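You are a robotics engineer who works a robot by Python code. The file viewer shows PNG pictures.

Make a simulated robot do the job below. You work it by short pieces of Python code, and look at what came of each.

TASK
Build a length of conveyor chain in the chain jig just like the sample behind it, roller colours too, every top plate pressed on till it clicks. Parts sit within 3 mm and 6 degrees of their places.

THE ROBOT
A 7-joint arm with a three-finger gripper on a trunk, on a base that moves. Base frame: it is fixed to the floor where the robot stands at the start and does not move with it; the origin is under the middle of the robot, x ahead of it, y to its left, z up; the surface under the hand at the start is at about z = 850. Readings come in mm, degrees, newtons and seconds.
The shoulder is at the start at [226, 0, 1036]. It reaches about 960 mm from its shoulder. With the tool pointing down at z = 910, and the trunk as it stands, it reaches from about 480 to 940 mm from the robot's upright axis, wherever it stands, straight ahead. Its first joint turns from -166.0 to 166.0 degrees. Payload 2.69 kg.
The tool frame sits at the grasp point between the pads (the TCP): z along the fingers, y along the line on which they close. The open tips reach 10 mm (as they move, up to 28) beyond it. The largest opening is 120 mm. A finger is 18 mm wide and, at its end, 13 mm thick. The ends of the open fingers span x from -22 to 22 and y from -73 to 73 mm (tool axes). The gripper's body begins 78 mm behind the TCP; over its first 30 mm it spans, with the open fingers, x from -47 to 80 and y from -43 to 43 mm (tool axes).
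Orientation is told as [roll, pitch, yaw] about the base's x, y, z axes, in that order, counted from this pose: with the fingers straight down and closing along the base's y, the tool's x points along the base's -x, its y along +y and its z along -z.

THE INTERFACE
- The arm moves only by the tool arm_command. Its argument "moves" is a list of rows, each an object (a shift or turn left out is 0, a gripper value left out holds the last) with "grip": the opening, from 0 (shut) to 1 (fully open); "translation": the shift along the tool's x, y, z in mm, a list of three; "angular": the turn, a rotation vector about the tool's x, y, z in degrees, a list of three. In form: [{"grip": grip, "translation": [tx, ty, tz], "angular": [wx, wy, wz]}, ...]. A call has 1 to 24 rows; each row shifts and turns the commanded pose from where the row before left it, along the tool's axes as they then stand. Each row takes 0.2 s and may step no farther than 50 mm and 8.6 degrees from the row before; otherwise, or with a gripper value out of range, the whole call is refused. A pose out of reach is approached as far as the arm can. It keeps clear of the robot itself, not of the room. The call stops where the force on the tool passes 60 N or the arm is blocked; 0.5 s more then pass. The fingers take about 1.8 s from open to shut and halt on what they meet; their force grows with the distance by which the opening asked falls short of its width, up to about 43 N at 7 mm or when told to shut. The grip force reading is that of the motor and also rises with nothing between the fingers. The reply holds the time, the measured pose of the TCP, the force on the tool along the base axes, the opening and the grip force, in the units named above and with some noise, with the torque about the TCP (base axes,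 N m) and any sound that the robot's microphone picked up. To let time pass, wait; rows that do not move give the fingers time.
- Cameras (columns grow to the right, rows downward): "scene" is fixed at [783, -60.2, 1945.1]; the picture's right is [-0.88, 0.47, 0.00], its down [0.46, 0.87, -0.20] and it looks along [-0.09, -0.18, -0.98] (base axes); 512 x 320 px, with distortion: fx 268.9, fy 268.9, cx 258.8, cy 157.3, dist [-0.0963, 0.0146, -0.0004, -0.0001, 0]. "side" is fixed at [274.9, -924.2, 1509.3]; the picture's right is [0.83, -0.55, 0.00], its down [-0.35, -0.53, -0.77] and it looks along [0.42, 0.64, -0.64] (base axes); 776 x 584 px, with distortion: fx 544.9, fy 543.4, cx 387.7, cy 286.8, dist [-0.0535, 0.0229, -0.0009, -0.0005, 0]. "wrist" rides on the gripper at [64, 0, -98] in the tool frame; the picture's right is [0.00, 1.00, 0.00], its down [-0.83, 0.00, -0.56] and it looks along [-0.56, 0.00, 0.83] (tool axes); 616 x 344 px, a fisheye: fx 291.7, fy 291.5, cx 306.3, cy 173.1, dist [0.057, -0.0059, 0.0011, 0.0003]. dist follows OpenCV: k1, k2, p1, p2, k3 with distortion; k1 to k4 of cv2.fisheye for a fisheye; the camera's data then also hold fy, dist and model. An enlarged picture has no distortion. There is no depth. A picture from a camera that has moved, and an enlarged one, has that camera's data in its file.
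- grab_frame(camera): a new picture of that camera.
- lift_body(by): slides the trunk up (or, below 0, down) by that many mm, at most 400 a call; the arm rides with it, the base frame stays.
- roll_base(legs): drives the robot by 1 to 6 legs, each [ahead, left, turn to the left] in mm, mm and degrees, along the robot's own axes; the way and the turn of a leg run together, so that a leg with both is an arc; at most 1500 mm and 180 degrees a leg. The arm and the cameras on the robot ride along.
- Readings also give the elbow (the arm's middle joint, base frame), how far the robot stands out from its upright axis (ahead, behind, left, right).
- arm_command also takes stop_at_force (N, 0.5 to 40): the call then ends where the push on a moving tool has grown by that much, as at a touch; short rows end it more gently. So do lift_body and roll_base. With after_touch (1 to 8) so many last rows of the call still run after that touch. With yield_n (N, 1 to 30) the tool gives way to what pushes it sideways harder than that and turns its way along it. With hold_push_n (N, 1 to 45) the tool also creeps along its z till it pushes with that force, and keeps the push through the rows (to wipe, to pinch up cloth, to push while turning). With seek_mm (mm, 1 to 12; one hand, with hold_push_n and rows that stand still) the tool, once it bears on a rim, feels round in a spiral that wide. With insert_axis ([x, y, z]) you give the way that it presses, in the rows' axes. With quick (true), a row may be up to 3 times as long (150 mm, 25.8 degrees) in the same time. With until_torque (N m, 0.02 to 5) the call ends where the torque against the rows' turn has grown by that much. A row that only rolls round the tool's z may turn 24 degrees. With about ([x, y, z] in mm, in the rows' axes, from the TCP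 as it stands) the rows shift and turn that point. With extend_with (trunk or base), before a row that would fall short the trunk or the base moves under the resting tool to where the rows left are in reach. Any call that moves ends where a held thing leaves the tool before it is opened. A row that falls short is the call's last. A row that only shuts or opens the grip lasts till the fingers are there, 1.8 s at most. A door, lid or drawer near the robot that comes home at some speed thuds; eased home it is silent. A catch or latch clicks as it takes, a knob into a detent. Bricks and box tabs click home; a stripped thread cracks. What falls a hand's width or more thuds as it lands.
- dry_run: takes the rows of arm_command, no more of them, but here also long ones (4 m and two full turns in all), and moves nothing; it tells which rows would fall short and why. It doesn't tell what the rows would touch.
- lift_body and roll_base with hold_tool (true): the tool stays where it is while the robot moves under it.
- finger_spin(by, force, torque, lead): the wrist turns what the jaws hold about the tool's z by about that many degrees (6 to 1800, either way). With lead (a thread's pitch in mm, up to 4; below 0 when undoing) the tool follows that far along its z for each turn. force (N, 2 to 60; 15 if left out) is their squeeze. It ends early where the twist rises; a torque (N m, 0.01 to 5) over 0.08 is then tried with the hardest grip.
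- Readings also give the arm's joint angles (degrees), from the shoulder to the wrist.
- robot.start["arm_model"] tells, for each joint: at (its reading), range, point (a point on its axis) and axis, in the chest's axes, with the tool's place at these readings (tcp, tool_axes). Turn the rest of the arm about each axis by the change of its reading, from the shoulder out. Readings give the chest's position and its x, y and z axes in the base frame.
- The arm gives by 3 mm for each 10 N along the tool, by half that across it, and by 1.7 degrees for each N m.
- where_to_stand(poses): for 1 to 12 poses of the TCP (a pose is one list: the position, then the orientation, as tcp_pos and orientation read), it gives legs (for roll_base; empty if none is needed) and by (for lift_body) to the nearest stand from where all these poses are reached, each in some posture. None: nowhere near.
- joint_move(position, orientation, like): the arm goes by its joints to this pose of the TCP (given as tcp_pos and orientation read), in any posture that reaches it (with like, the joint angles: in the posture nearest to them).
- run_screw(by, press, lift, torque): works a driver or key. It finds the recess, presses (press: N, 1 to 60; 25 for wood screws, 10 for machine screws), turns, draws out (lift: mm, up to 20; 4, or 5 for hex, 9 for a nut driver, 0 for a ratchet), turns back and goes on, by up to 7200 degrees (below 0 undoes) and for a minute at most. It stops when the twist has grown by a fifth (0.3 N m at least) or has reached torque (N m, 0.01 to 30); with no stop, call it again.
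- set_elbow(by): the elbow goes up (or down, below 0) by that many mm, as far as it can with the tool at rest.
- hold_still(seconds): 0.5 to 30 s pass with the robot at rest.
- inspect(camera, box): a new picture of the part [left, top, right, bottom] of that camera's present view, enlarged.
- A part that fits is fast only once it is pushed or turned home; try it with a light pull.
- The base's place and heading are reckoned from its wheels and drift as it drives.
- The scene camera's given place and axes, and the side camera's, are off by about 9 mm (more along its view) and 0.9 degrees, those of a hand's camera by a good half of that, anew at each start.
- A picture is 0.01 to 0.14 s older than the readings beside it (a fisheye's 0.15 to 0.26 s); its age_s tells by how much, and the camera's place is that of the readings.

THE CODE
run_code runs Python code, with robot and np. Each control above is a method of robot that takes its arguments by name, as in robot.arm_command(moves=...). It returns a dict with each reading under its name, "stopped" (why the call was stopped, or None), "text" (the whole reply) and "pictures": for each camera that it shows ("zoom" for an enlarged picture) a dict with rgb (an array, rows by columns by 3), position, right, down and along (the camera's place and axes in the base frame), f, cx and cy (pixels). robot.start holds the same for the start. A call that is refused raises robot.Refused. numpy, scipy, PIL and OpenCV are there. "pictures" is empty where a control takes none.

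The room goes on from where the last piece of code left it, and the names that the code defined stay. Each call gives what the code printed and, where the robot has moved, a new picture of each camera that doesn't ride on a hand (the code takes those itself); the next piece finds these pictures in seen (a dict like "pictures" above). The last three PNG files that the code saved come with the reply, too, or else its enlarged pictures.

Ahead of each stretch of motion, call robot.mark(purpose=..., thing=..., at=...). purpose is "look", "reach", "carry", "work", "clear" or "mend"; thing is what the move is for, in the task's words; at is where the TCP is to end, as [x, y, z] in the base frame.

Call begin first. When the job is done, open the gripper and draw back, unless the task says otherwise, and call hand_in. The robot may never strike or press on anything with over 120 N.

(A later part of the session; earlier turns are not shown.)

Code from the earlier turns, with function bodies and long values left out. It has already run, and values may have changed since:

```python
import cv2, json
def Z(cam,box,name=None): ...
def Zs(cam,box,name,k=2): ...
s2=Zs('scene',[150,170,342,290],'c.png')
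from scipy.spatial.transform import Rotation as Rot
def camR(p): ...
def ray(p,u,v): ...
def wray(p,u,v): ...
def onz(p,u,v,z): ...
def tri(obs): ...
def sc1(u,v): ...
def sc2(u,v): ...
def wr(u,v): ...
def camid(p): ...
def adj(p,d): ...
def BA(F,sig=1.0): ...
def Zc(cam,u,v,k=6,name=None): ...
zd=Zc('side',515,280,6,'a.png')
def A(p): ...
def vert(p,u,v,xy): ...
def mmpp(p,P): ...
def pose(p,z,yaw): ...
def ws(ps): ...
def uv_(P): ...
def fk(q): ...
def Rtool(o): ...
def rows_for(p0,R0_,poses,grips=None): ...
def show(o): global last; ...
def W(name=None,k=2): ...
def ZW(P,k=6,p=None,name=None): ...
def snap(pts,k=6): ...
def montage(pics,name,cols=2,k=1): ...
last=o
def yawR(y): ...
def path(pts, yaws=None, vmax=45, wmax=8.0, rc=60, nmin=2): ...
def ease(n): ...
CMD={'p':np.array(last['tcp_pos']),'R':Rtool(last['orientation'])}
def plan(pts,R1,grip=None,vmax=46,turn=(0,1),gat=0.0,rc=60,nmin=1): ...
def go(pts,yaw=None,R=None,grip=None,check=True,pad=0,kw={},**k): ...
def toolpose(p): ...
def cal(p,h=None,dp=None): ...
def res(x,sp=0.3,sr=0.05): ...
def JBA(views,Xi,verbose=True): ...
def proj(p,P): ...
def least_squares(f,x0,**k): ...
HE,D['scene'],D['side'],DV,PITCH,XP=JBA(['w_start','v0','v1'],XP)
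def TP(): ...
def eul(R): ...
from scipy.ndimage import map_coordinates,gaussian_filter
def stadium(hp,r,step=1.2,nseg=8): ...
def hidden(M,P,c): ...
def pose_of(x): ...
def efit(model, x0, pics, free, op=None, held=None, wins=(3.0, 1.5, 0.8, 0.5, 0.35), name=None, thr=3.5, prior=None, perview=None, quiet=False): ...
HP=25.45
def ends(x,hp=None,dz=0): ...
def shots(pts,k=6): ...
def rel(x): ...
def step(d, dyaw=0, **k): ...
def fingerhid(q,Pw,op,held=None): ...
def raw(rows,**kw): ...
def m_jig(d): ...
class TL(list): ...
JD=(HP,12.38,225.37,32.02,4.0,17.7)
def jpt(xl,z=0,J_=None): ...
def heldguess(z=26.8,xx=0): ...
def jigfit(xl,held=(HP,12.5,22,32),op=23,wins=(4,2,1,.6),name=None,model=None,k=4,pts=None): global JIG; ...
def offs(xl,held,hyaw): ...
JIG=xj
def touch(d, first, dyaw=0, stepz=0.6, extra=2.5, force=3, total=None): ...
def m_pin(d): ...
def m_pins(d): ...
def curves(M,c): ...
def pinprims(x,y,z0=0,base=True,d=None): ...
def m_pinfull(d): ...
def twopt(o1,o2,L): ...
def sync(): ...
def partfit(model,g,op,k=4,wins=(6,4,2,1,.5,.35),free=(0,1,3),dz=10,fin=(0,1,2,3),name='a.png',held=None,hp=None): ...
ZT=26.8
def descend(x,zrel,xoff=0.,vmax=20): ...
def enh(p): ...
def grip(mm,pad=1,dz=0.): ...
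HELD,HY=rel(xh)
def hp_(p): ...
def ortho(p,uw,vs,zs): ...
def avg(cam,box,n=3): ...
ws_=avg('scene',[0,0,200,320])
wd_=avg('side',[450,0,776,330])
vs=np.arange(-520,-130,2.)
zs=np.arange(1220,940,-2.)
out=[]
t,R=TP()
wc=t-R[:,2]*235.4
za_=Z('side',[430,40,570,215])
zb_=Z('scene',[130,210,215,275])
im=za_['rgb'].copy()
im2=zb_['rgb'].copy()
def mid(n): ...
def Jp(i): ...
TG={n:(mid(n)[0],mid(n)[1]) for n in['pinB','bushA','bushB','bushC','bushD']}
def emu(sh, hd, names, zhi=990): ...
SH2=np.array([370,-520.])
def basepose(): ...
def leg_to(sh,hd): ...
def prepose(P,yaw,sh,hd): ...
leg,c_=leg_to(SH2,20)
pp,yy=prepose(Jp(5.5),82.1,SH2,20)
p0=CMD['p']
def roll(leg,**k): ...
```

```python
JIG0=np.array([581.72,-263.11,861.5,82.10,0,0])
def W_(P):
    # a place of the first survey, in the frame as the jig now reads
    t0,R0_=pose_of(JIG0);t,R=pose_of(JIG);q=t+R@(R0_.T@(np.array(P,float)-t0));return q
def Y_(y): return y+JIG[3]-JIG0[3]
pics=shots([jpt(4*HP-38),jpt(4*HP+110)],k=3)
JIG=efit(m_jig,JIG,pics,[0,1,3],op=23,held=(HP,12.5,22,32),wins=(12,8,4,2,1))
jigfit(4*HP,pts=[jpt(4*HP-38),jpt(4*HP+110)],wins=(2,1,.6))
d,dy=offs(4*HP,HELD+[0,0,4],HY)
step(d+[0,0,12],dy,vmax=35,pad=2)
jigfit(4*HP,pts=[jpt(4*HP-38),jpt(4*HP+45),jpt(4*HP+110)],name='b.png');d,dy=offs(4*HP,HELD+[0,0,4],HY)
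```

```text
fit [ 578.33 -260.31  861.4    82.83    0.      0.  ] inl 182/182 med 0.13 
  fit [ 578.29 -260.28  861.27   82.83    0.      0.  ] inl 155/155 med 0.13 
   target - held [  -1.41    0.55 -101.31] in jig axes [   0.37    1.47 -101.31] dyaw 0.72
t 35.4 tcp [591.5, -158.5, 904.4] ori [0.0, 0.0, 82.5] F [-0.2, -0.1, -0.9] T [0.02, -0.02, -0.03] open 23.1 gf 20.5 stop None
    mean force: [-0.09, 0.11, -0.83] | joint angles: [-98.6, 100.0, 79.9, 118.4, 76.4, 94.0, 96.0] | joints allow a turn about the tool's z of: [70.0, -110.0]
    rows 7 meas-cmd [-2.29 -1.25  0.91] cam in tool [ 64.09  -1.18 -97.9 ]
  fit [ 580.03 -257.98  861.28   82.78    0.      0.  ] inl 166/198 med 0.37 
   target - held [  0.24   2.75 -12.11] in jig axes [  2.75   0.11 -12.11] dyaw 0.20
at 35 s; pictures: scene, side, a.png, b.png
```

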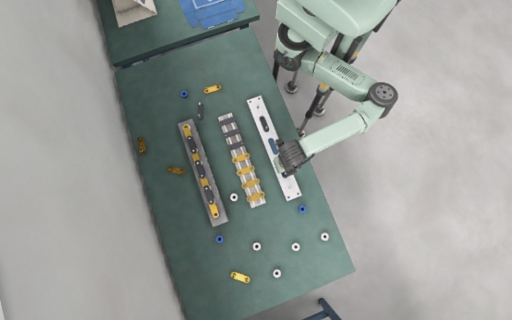

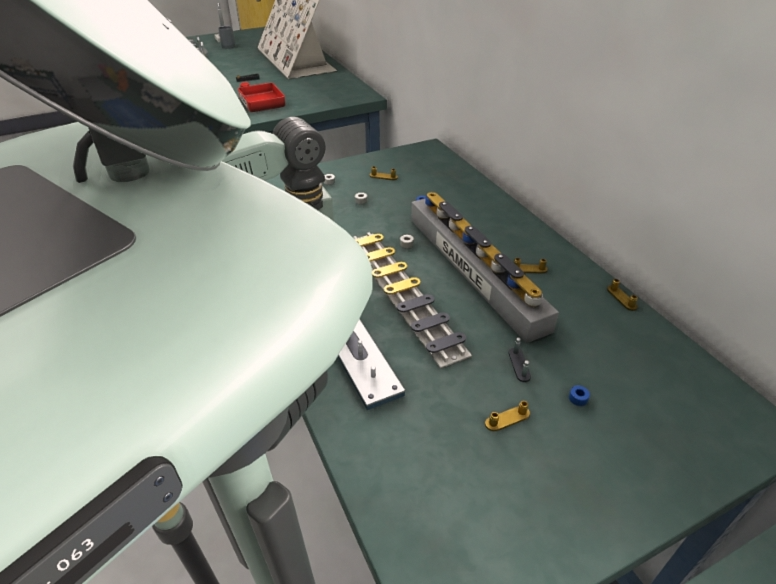

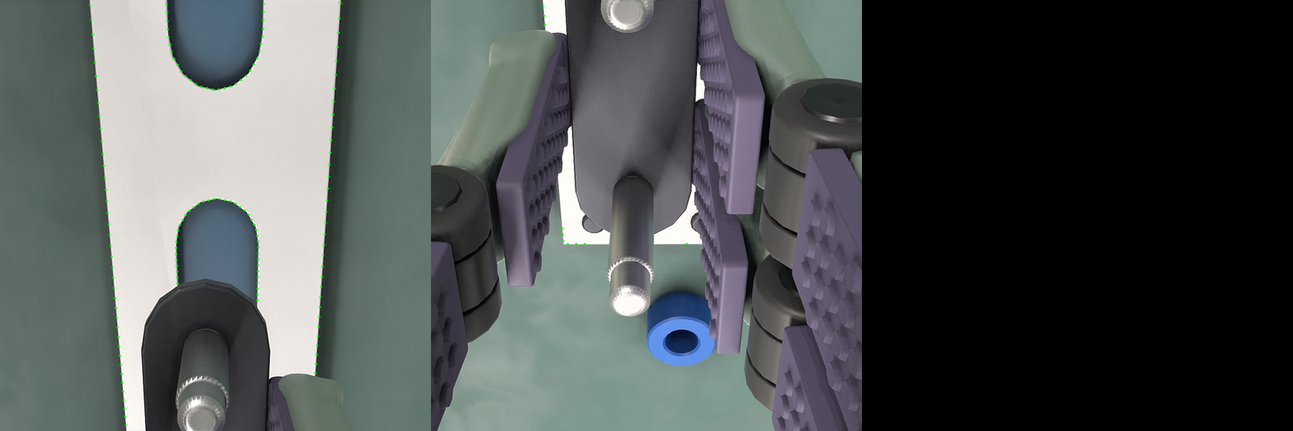

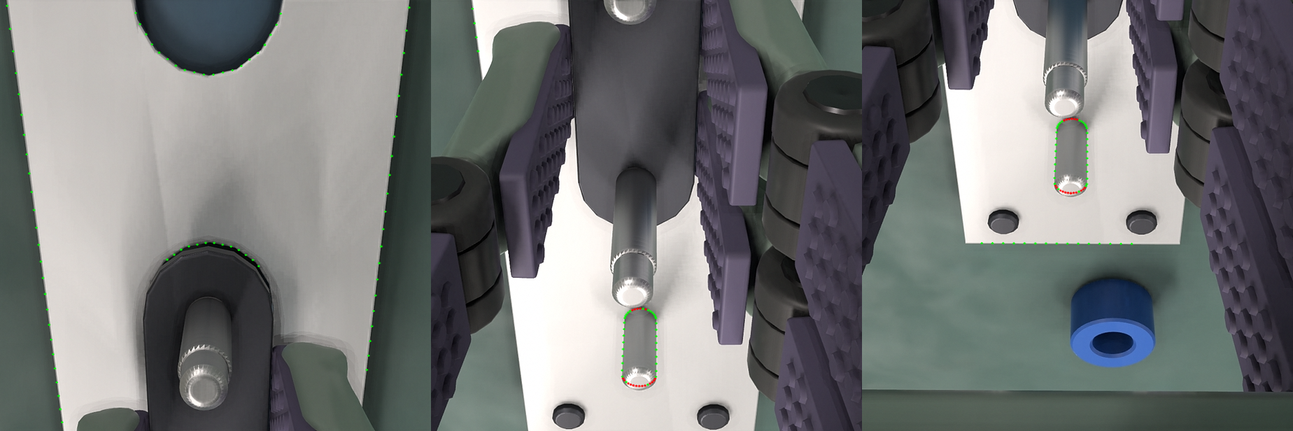

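```python
def pegprims(x,d=None):
    rg,zg,rc,zc,rho=d if d is not None and len(d) else PG
    return [('cyl',x,0,rg,0,zg),('circ',x,0,rg,0,'near'),('dome',x,0,rc,zc,rho)]
PG=(4.0,17.5,2.3,18.6,1.7)
def m_jig(d):
    hp,rk,L,Wd=JD[:4];M=[]
    for i in(-1,0,1): M.append(('pocket',4*hp*i,hp,rk,-4,0))
    for s_ in(-1,1):
        M+=[('line',[-L,s_*Wd,0],[L,s_*Wd,0],150),('line',[s_*L,-Wd,0],[s_*L,Wd,0],20)]
    return M
step(d+[0,0,0.3],dy,vmax=7,pad=2)
jigfit(4*HP,pts=[jpt(4*HP-38),jpt(4*HP+45),jpt(4*HP+110)],name='b.png',wins=(2,1,.6));d,dy=offs(4*HP,HELD+[0,0,4],HY)
p=jpt(7*HP);xg=efit(lambda d:pegprims(0,d),[p[0],p[1],p[2],JIG[3],0,0]+list(PG),shots([p+[0,0,10]]),[0,1,9],op=23,held=(HP,12.5,22,32),wins=(1,.6,.4),name='a.png');print(pose_of(JIG)[1].T@(xg[:3]-p))
```

```text
t 36.5 tcp [592.7, -154.3, 893.2] ori [0.0, -0.1, 83.0] F [0.5, 0.2, -0.4] T [0.02, -0.02, 0.0] open 23.1 gf 21.0 stop None
    mean force: [-0.02, 0.23, -0.81] | joint angles: [-98.4, 99.2, 81.4, 118.2, 77.9, 93.1, 95.8] | joints allow a turn about the tool's z of: [70.0, -130.0]
    rows 5 meas-cmd [-1.33  0.2   1.52] cam in tool [ 63.34  -0.54 -97.91]
  fit [ 579.79 -256.99  862.37   82.8     0.      0.  ] inl 94/95 med 0.30 
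   target - held [-0.64 -1.14  0.28] in jig axes [-1.21  0.49  0.28] dyaw -0.27
  fit [602.17 -80.16 862.37  82.8    0.     0.     4.    17.5    2.3   18.29   1.7 ] inl 50/52 med 0.14 
[ 0.09 -0.04  0.  ]
at 37 s; pictures: scene, side, b.png, a.png
```

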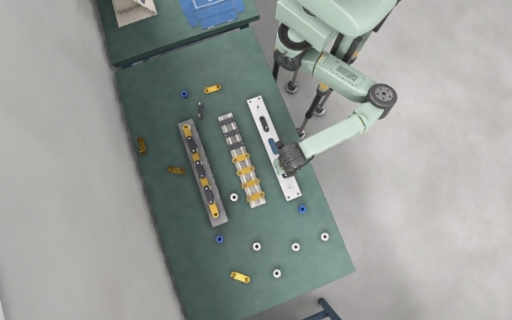

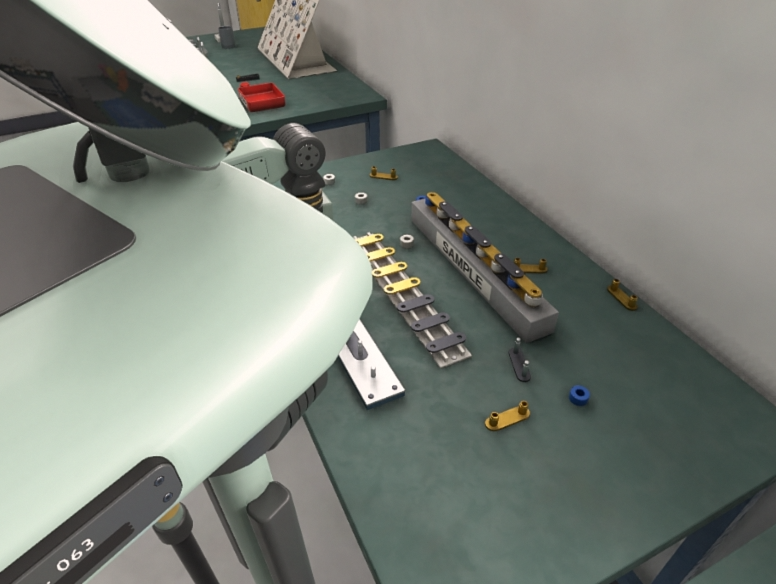

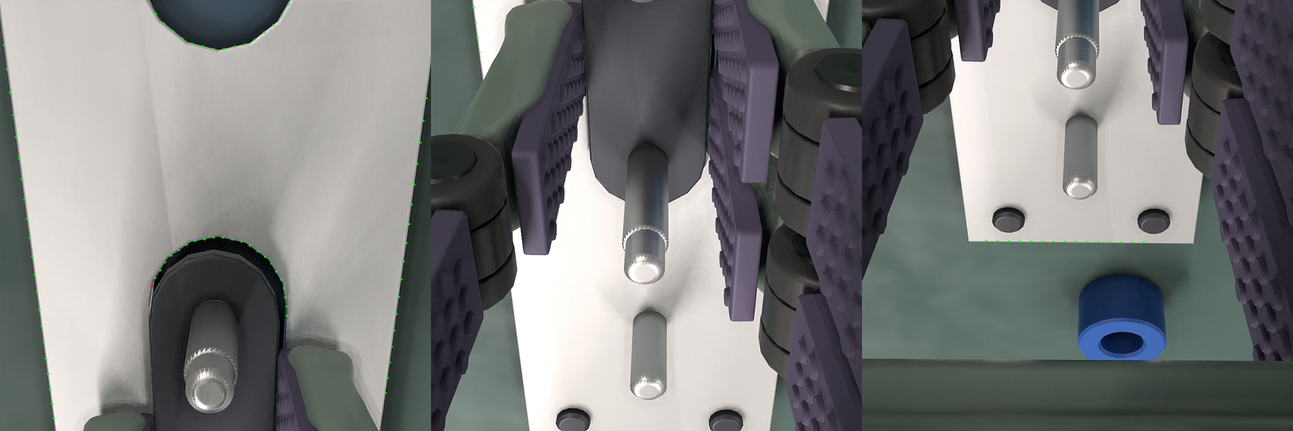

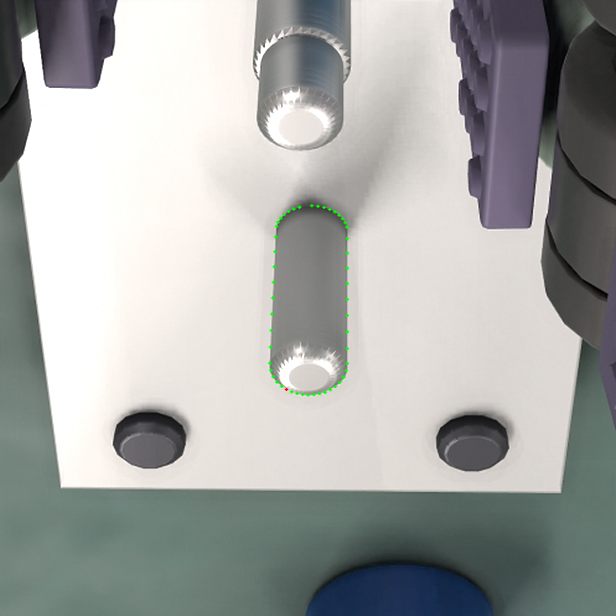

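```python
PG=(4.0,17.5,2.3,18.3,1.7)
step(d*[1,1,0]+[0,0,-0.3],0,pad=3)
jigfit(4*HP,pts=[jpt(4*HP-38),jpt(4*HP+45),jpt(4*HP+110)],name='b.png',wins=(2,1,.6));d,dy=offs(4*HP,HELD+[0,0,4],HY)
```

```text
t 37.4 tcp [591.6, -155.1, 893.1] ori [0.0, -0.1, 83.0] F [-0.5, -1.1, -1.5] T [-0.03, 0.01, 0.0] open 23.1 gf 20.4 stop None
    mean force: [0.13, 0.23, -0.46] | joint angles: [-98.6, 99.2, 81.3, 118.5, 77.7, 93.2, 95.7] | joints allow a turn about the tool's z of: [70.0, -130.0]
    rows 4 meas-cmd [-1.79  0.54  1.72] cam in tool [ 63.84  -0.51 -99.11]
  fit [ 579.22 -257.11  862.47   82.76    0.      0.  ] inl 92/92 med 0.18 
   target - held [ 0.1   0.24 -0.62] in jig axes [ 0.25 -0.07 -0.62] dyaw -0.28
at 37 s; pictures: scene, side, b.png
```

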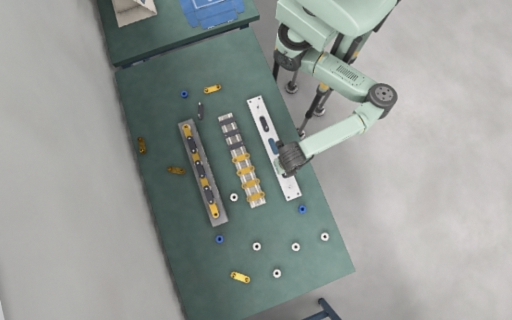

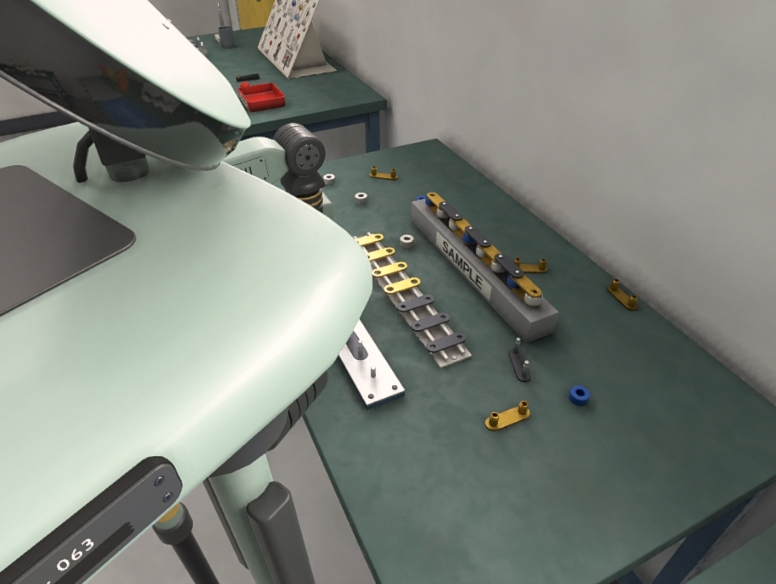

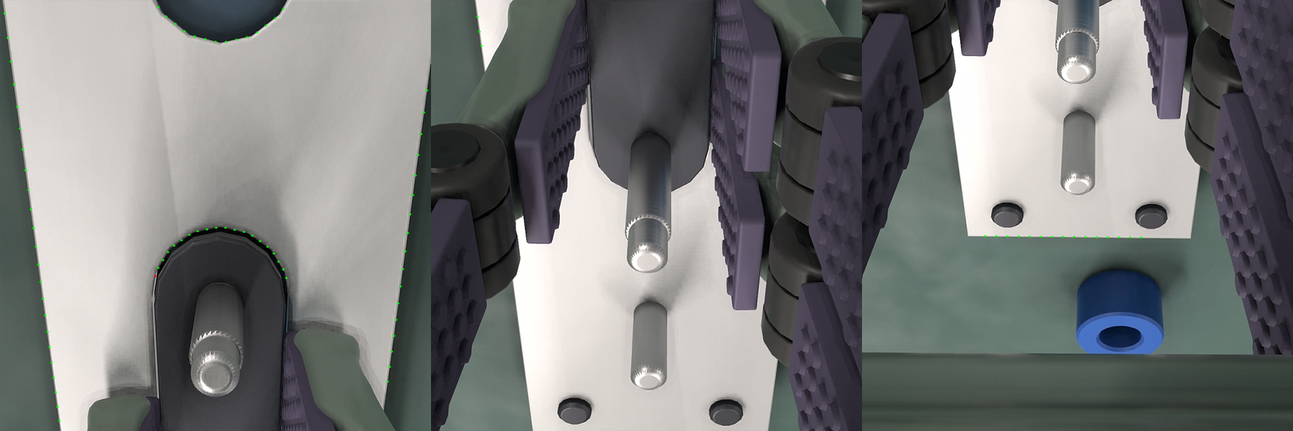

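```python
robot.mark(purpose='clear',thing='far pin plate',at=[float(v) for v in CMD['p']])
grip(33,pad=2)
def seatcheck(xl,op=33,pts=None):
    jigfit(xl,held=None,op=op,name='b.png',wins=(1,.6,.5),pts=pts)
    p=jpt(xl);g=[p[0],p[1],p[2],JIG[3],0,0]
    x=efit(m_pins,g,shots(ends(g,dz=14)),[0,1,2,3],op=op,name='a.png',wins=(.8,.5,.3,.25),thr=2)
    r_=pose_of(JIG)[1].T@(x[:3]-p);print('   seat',r_,x[3]-JIG[3]);return r_
SEAT={0:np.array([-0.1,0,0])}
SEAT[2]=seatcheck(4*HP,pts=[jpt(4*HP-38),jpt(4*HP+45),jpt(4*HP+110)])
```

```text
t 38.6 tcp [591.6, -155.1, 893.1] ori [0.0, -0.1, 83.0] F [-1.0, 0.1, -0.9] T [0.01, 0.0, 0.02] open 32.3 gf 0.1 stop None
    mean force: [-0.05, 0.07, -0.37] | joint angles: [-98.6, 99.2, 81.3, 118.4, 77.7, 93.2, 95.7] | joints allow a turn about the tool's z of: [70.0, -130.0]
  fit [ 579.21 -257.12  862.53   82.73    0.      0.  ] inl 199/205 med 0.14 
  fit [ 591.49 -156.52  862.5    83.16    0.      0.  ] inl 119/133 med 0.31 
   seat [-0.45  0.55 -0.03] 0.4288256349183399
at 39 s; pictures: scene, side, b.png, a.png
```

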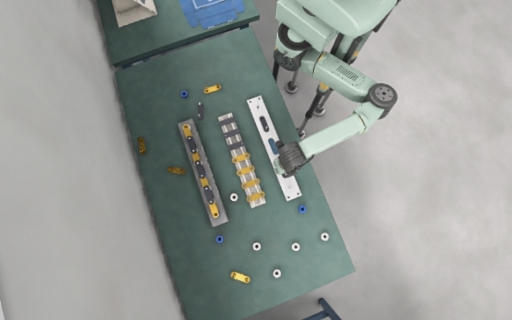

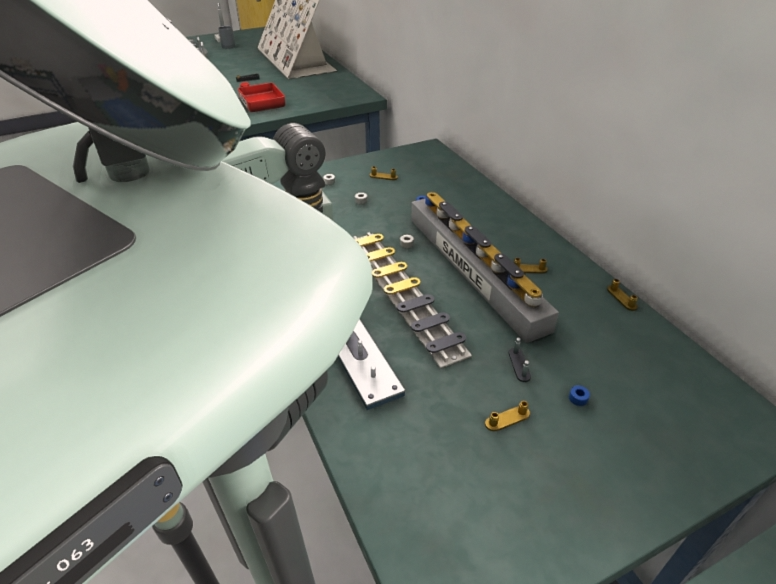

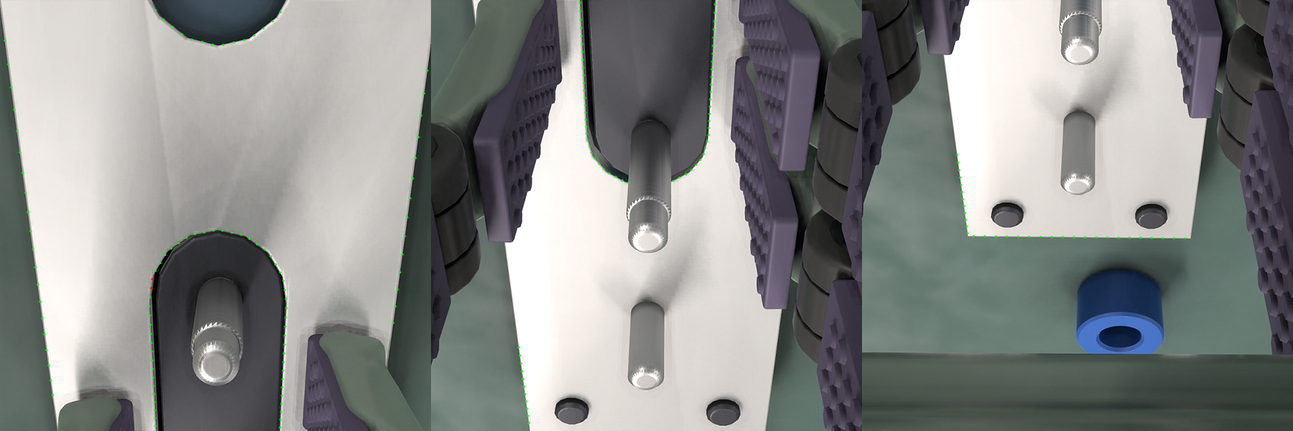

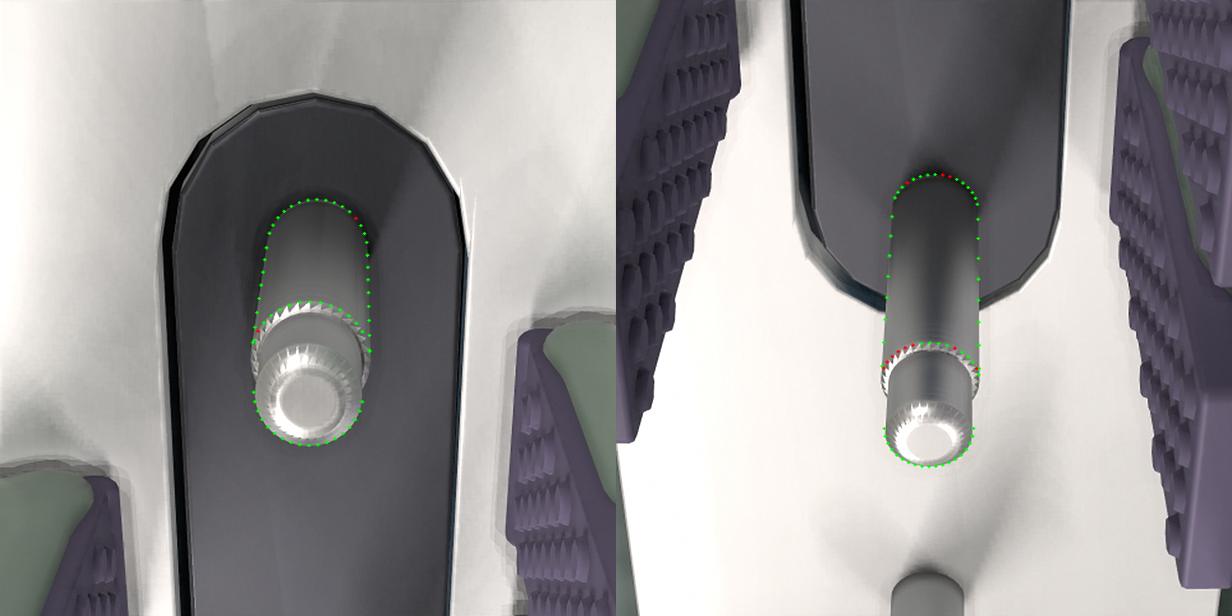

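```python
def hop(P,zhover,yaw,zc=945,grip=None,rc=55,pad=2,turn=(0.12,0.8),gat=0.08,via=None,**k):
    p0=CMD['p'];pts=[[p0[0],p0[1],zc]]+([[v[0],v[1],zc] for v in via] if via else [])+[[P[0],P[1],zc],[P[0],P[1],zhover]]
    return go(pts,yaw=yaw,grip=grip,rc=rc,pad=pad,turn=turn,gat=gat,**k)
P,y=mid('pinB');P=W_(P);y=Y_(y)
robot.mark(purpose='reach',thing='last pin plate',at=[float(P[0]),float(P[1]),878.])
hop(P,920,y,zc=955,grip=38)
xc=partfit(m_pinfull,[P[0],P[1],852,y,0,0],38)
```

```text
t 41.7 tcp [775.0, -533.7, 920.2] ori [-0.2, -0.3, 62.0] F [-0.1, 0.0, -0.3] T [-0.02, 0.03, 0.02] open 37.5 gf 0.0 stop None
    mean force: [0.34, -0.35, -0.48] | joint angles: [-40.0, 107.5, 81.1, 119.9, 70.8, 88.6, 56.6] | joints allow a turn about the tool's z of: [120.0, -230.0]
    rows 15 meas-cmd [-1.75  1.39  0.2 ] cam in tool [ 65.44   0.37 -98.55]
  fit [ 776.16 -535.86  850.51   61.88    0.      0.  ] inl 233/251 med 0.33 
   rel (array([-0.01, -2.17, 70.13]), np.float64(-0.32533961795411415))
at 42 s; pictures: scene, side, a.png
```

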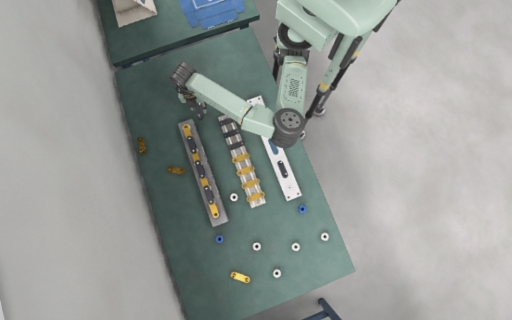

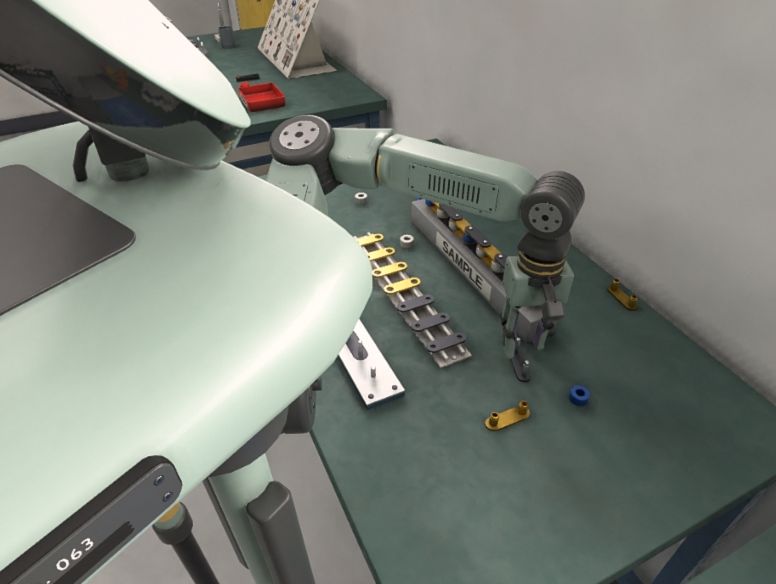

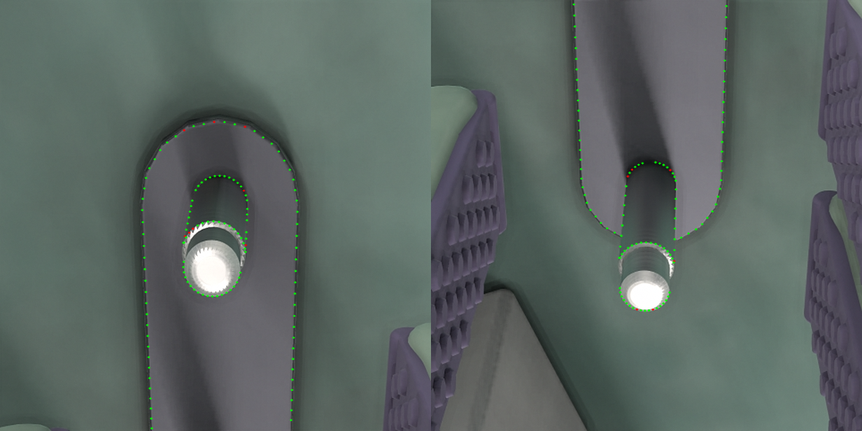

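```python
def level(f=0.7):
    # take up a lasting tilt of the hand in the next move
    e=(np.array(last['orientation'])[:2]+eul(TP()[1])[:2])/2
    CMD['R']=Rtool([f*e[0],f*e[1],eul(CMD['R'])[2]])
def descend(x,zrel,xoff=0.,vmax=20,pad=2):
    t,R=TP();Rn=yawR(x[3] if abs((x[3]-eul(R)[2]+180)%360-180)<90 else x[3]+180);d=np.array(x[:3])-(t+Rn@[xoff,0,zrel])
    return go([CMD['p']+d],yaw=eul(CMD['R'])[2]+rel(x)[1],vmax=vmax,pad=pad)
level();descend(xc,ZT+0.2,xoff=-1)
xc=partfit(m_pinfull,xc,38,wins=(3,2,1,.5),name=None)
assert abs(rel(xc)[0][2]-ZT)<1.6
grip(19,pad=2)
xh=partfit(m_pinfull,heldguess(xx=rel(xc)[0][0]),23,wins=(1,.6,.4),k=6);HELD,HY=rel(xh)
```

```text
t 43.0 tcp [776.9, -537.6, 878.5] ori [0.1, -0.3, 61.5] F [0.2, 1.3, 0.0] T [0.01, 0.02, -0.03] open 37.5 gf 0.1 stop None
    mean force: [0.01, -0.09, -0.32] | joint angles: [-38.7, 104.9, 86.2, 121.1, 75.3, 85.7, 55.7] | joints allow a turn about the tool's z of: [120.0, -230.0]
    rows 6 meas-cmd [-1.72 -0.68  1.62] cam in tool [ 64.92   0.83 -99.04]
  fit [ 775.96 -535.62  852.17   61.96    0.      0.  ] inl 212/241 med 0.48 
   rel (array([-2.43,  0.52, 27.2 ]), np.float64(0.14451710250887118))
t 44.2 tcp [776.9, -537.5, 878.5] ori [0.1, -0.3, 61.5] F [0.7, 1.1, 0.5] T [0.0, 0.01, 0.01] open 23.3 gf 20.8 stop None
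    mean force: [0.04, 0.14, 0.01] | joint angles: [-38.7, 104.9, 86.2, 121.1, 75.3, 85.7, 55.7] | joints allow a turn about the tool's z of: [120.0, -230.0]
  fit [ 776.6  -535.89  851.98   61.62    0.      0.  ] inl 177/193 med 0.42 
   rel (array([-2.37, -0.22, 27.4 ]), np.float64(-0.20044730017588108))
at 44 s; pictures: scene, side, a.png
```

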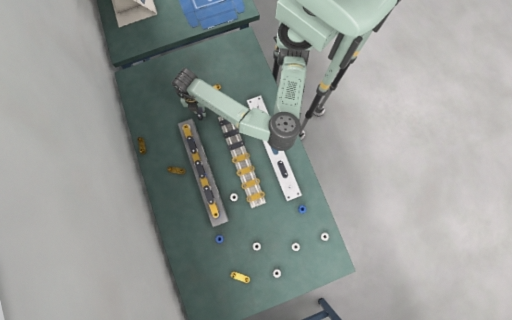

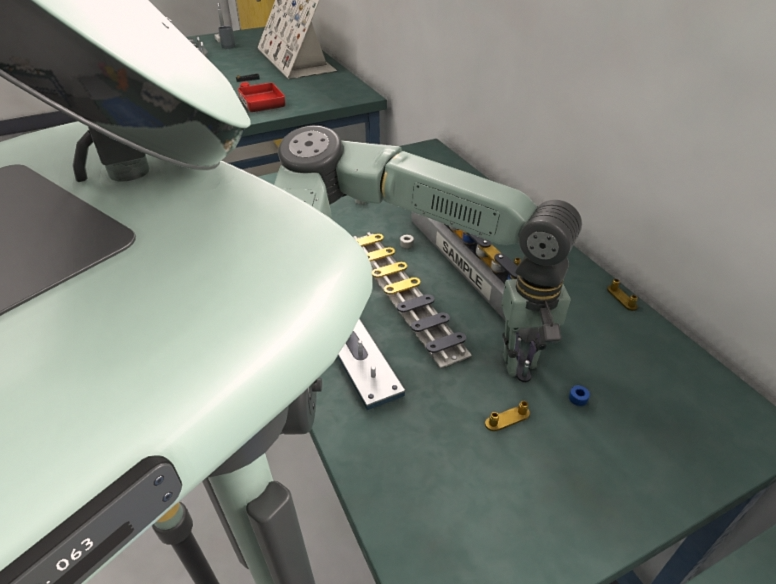

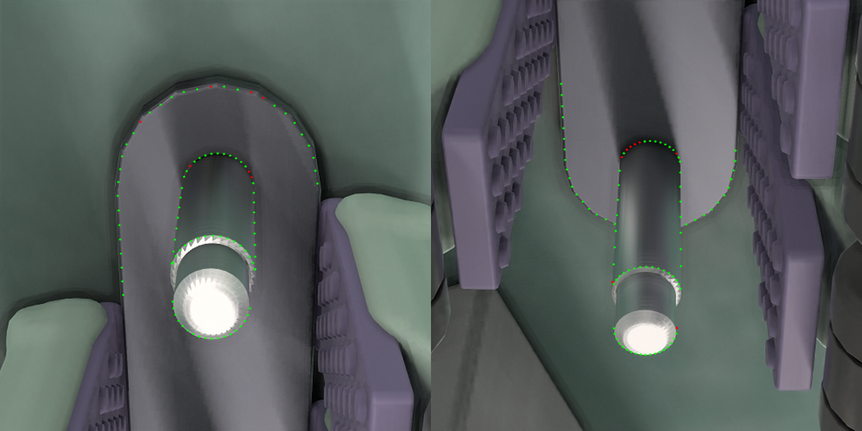

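```python
def tcp_for(P,held,yaw): return np.array(P)-yawR(yaw)@held
T=tcp_for(jpt(0),HELD+[0,0,4],JIG[3]-HY)
robot.mark(purpose='carry',thing='last pin plate',at=[float(v) for v in T])
hop(T,T[2]+7,JIG[3]-HY,zc=955,pad=3)
def m_jigp(d):
    M=m_jig(d)
    for i in(-1,1):
        for s_ in(-1,1): M.append(('solid',4*HP*i+s_*HP,0,4.6,0,33))
    return M
jigfit(0,model=m_jigp);d,dy=offs(0,HELD+[0,0,4],HY)
step(d+[0,0,0.2],dy*0.7,vmax=5,pad=3)
jigfit(0,model=m_jigp,wins=(2,1,.6),name='b.png');d,dy=offs(0,HELD+[0,0,4],HY)
```

```text
t 47.3 tcp [576.4, -259.4, 901.0] ori [0.3, 0.1, 82.8] F [0.3, 0.5, -1.0] T [-0.01, 0.0, 0.02] open 23.3 gf 20.9 stop None
    mean force: [0.19, -0.01, -0.81] | joint angles: [-99.1, 96.4, 74.6, 134.9, 74.3, 96.5, 79.3] | joints allow a turn about the tool's z of: [90.0, -110.0]
    rows 15 meas-cmd [-2.3   0.05  0.07] cam in tool [ 64.78   0.52 -98.19]
  fit [ 578.83 -258.16  862.67   82.77    0.      0.  ] inl 284/294 med 0.16 
   target - held [ 2.77 -0.32 -7.1 ] in jig axes [ 0.03 -2.79 -7.1 ] dyaw -0.09
t 48.4 tcp [579.0, -260.3, 894.2] ori [0.3, 0.2, 82.8] F [-0.4, -0.8, -0.8] T [-0.01, -0.04, -0.01] open 23.3 gf 21.2 stop None
    mean force: [0.27, 0.26, -0.64] | joint angles: [-98.5, 96.2, 75.5, 134.9, 75.2, 96.0, 78.9] | joints allow a turn about the tool's z of: [90.0, -120.0]
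    rows 5 meas-cmd [-2.47 -0.54  0.17] cam in tool [ 64.14   0.42 -98.98]
  fit [ 578.01 -257.68  862.28   82.88    0.      0.  ] inl 271/276 med 0.17 
   target - held [-0.64  0.27 -1.57] in jig axes [ 0.19  0.67 -1.57] dyaw -0.09
at 48 s; pictures: scene, side, a.png, b.png
```

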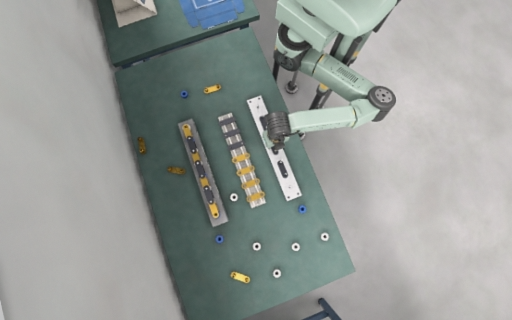

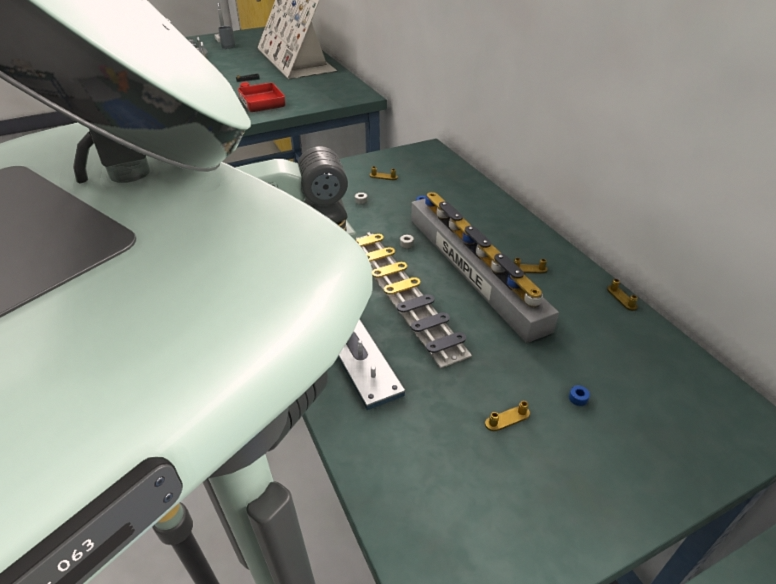

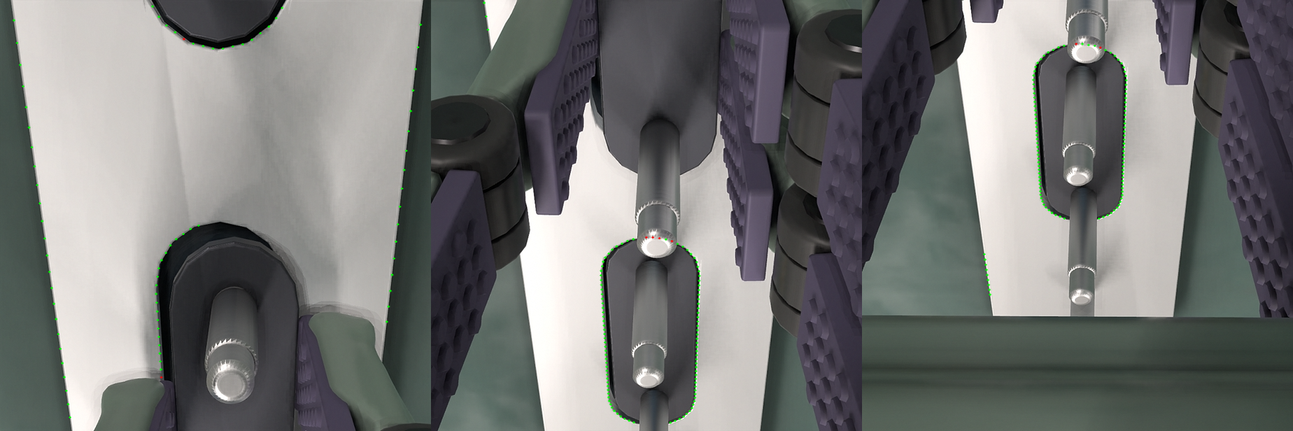

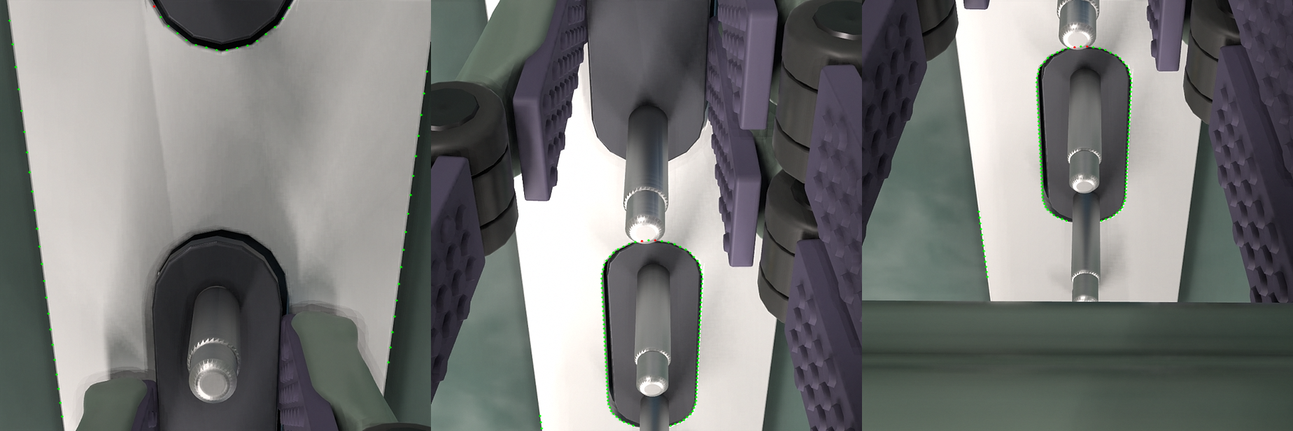

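```python
step(d*[0.9,0.9,1],0,pad=3)
jigfit(0,model=m_jigp,wins=(1.5,1,.6),name='b.png');d,dy=offs(0,HELD+[0,0,4],HY)
assert np.hypot(*d[:2])<0.6
robot.mark(purpose='clear',thing='last pin plate',at=[float(v) for v in CMD['p']])
grip(33,pad=2)
SEAT[1]=seatcheck(0)
```

```text
t 49.3 tcp [577.8, -259.1, 893.1] ori [0.3, 0.2, 82.8] F [1.2, 0.1, -1.3] T [-0.01, 0.0, 0.02] open 23.3 gf 20.6 stop None
    mean force: [0.12, -0.36, -0.76] | joint angles: [-98.6, 96.0, 75.8, 135.0, 75.4, 95.9, 79.0] | joints allow a turn about the tool's z of: [90.0, -120.0]
    rows 4 meas-cmd [-3.09  0.42  0.63] cam in tool [ 64.62  -0.55 -98.38]
  fit [ 578.54 -257.51  862.36   82.74    0.      0.  ] inl 270/272 med 0.18 
   target - held [ 0.25 -0.22  0.18] in jig axes [-0.19 -0.28  0.18] dyaw -0.09
t 50.3 tcp [577.8, -259.1, 893.1] ori [0.3, 0.2, 82.8] F [0.4, 0.3, -0.2] T [0.01, -0.01, -0.04] open 32.3 gf 0.1 stop None
    mean force: [0.18, 0.04, -0.04] | joint angles: [-98.6, 96.0, 75.8, 135.0, 75.4, 95.9, 79.0] | joints allow a turn about the tool's z of: [90.0, -120.0]
  fit [ 578.51 -257.44  862.38   82.74    0.      0.  ] inl 421/439 med 0.17 
  fit [ 577.92 -257.09  862.27   82.69    0.      0.  ] inl 116/136 med 0.37 
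   seat [ 0.27  0.62 -0.11] -0.052805217292061
at 50 s; pictures: scene, side, b.png, a.png
```

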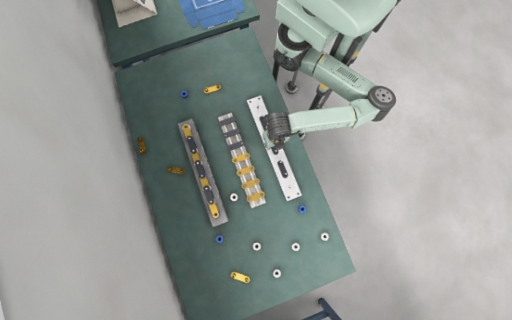

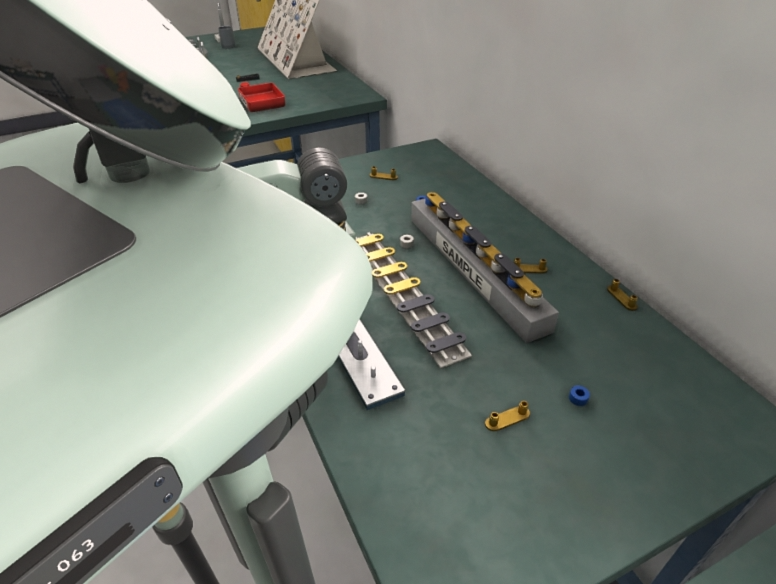

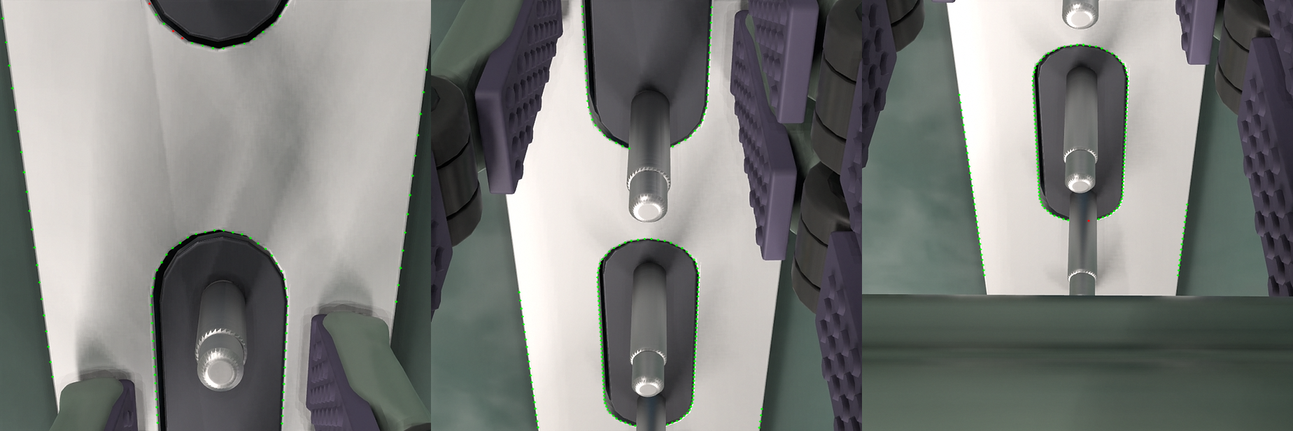

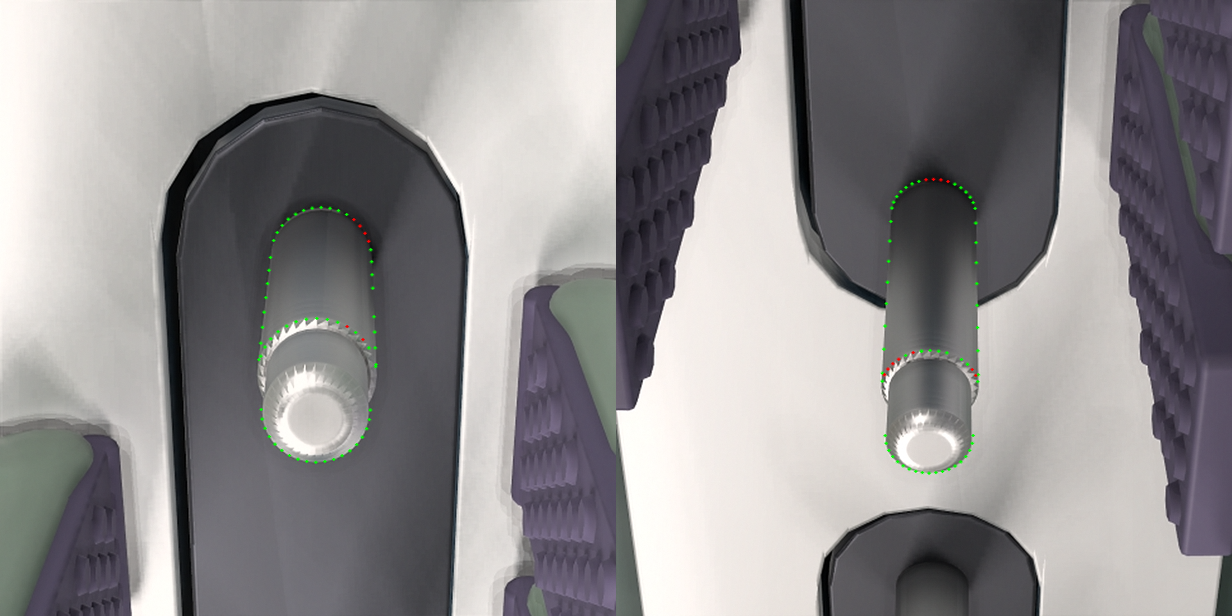

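```python
PINS=np.array([[-7*HP,0],[-127.35,0],[-76.45,0],[-25.18,0.64],[25.72,0.6],[75.9,0.36],[126.8,0.74],[7*HP,0]])
def bushprims(x,y,d=None,z=0):
    rb,zs,rs,zt,ro,ri=d if d is not None and len(d) else BD
    return [('cyl',x,y,rb,z,z+zs),('circ',x,y,rb,z,'near'),('circ',x,y,rb,z+zs,'near'),('solid',x,y,rs,z+zs,z+zt-0.8),('circ',x,y,ro,z+zt,'all'),('circ',x,y,ri,z+zt,'all')]
BD=(6.8,15.3,5.8,19.3,5.3,4.4)
def m_bush(d): return [('pocket',0,HP,11.2,-4,0)]+bushprims(-HP,0,d)+bushprims(HP,0,d)
def m_plate(d): return [('pocket',0,HP,11.2,-4,0),('solid',-HP,0,7,0,19),('solid',HP,0,7,0,19)]
P,y=mid('bushA');P=W_(P);y=Y_(y)
CMD['R']=Rtool([0.1,0.05,eul(CMD['R'])[2]])
robot.mark(purpose='reach',thing='first bush plate',at=[float(P[0]),float(P[1]),878.])
hop(P,912,y,zc=950,grip=38,pad=3)
xc=partfit(m_plate,[P[0],P[1],852,y,0,0],38,name='b.png')
bv1=shots(ends(xc,dz=8));montage(bv1,'a.png')
```

```text
t 54.8 tcp [682.9, -606.0, 913.6] ori [0.0, 0.0, -9.2] F [0.4, -1.0, -0.2] T [0.02, 0.01, -0.02] open 37.8 gf 0.0 stop None
    mean force: [-0.19, 0.13, 0.24] | joint angles: [-34.2, 106.1, 76.0, 134.0, 68.9, 88.6, 107.3] | joints allow a turn about the tool's z of: [70.0, -280.0]
    rows 22 meas-cmd [-2.56 -0.32  1.6 ] cam in tool [ 64.97  -0.39 -99.2 ]
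  fit [ 685.72 -606.25  854.88   -8.98    0.      0.  ] inl 65/113 med 0.30 
   rel (array([-3.72, -0.26, 59.96]), np.float64(-0.1219310101986224))
at 55 s; pictures: scene, side, b.png, a.png
```

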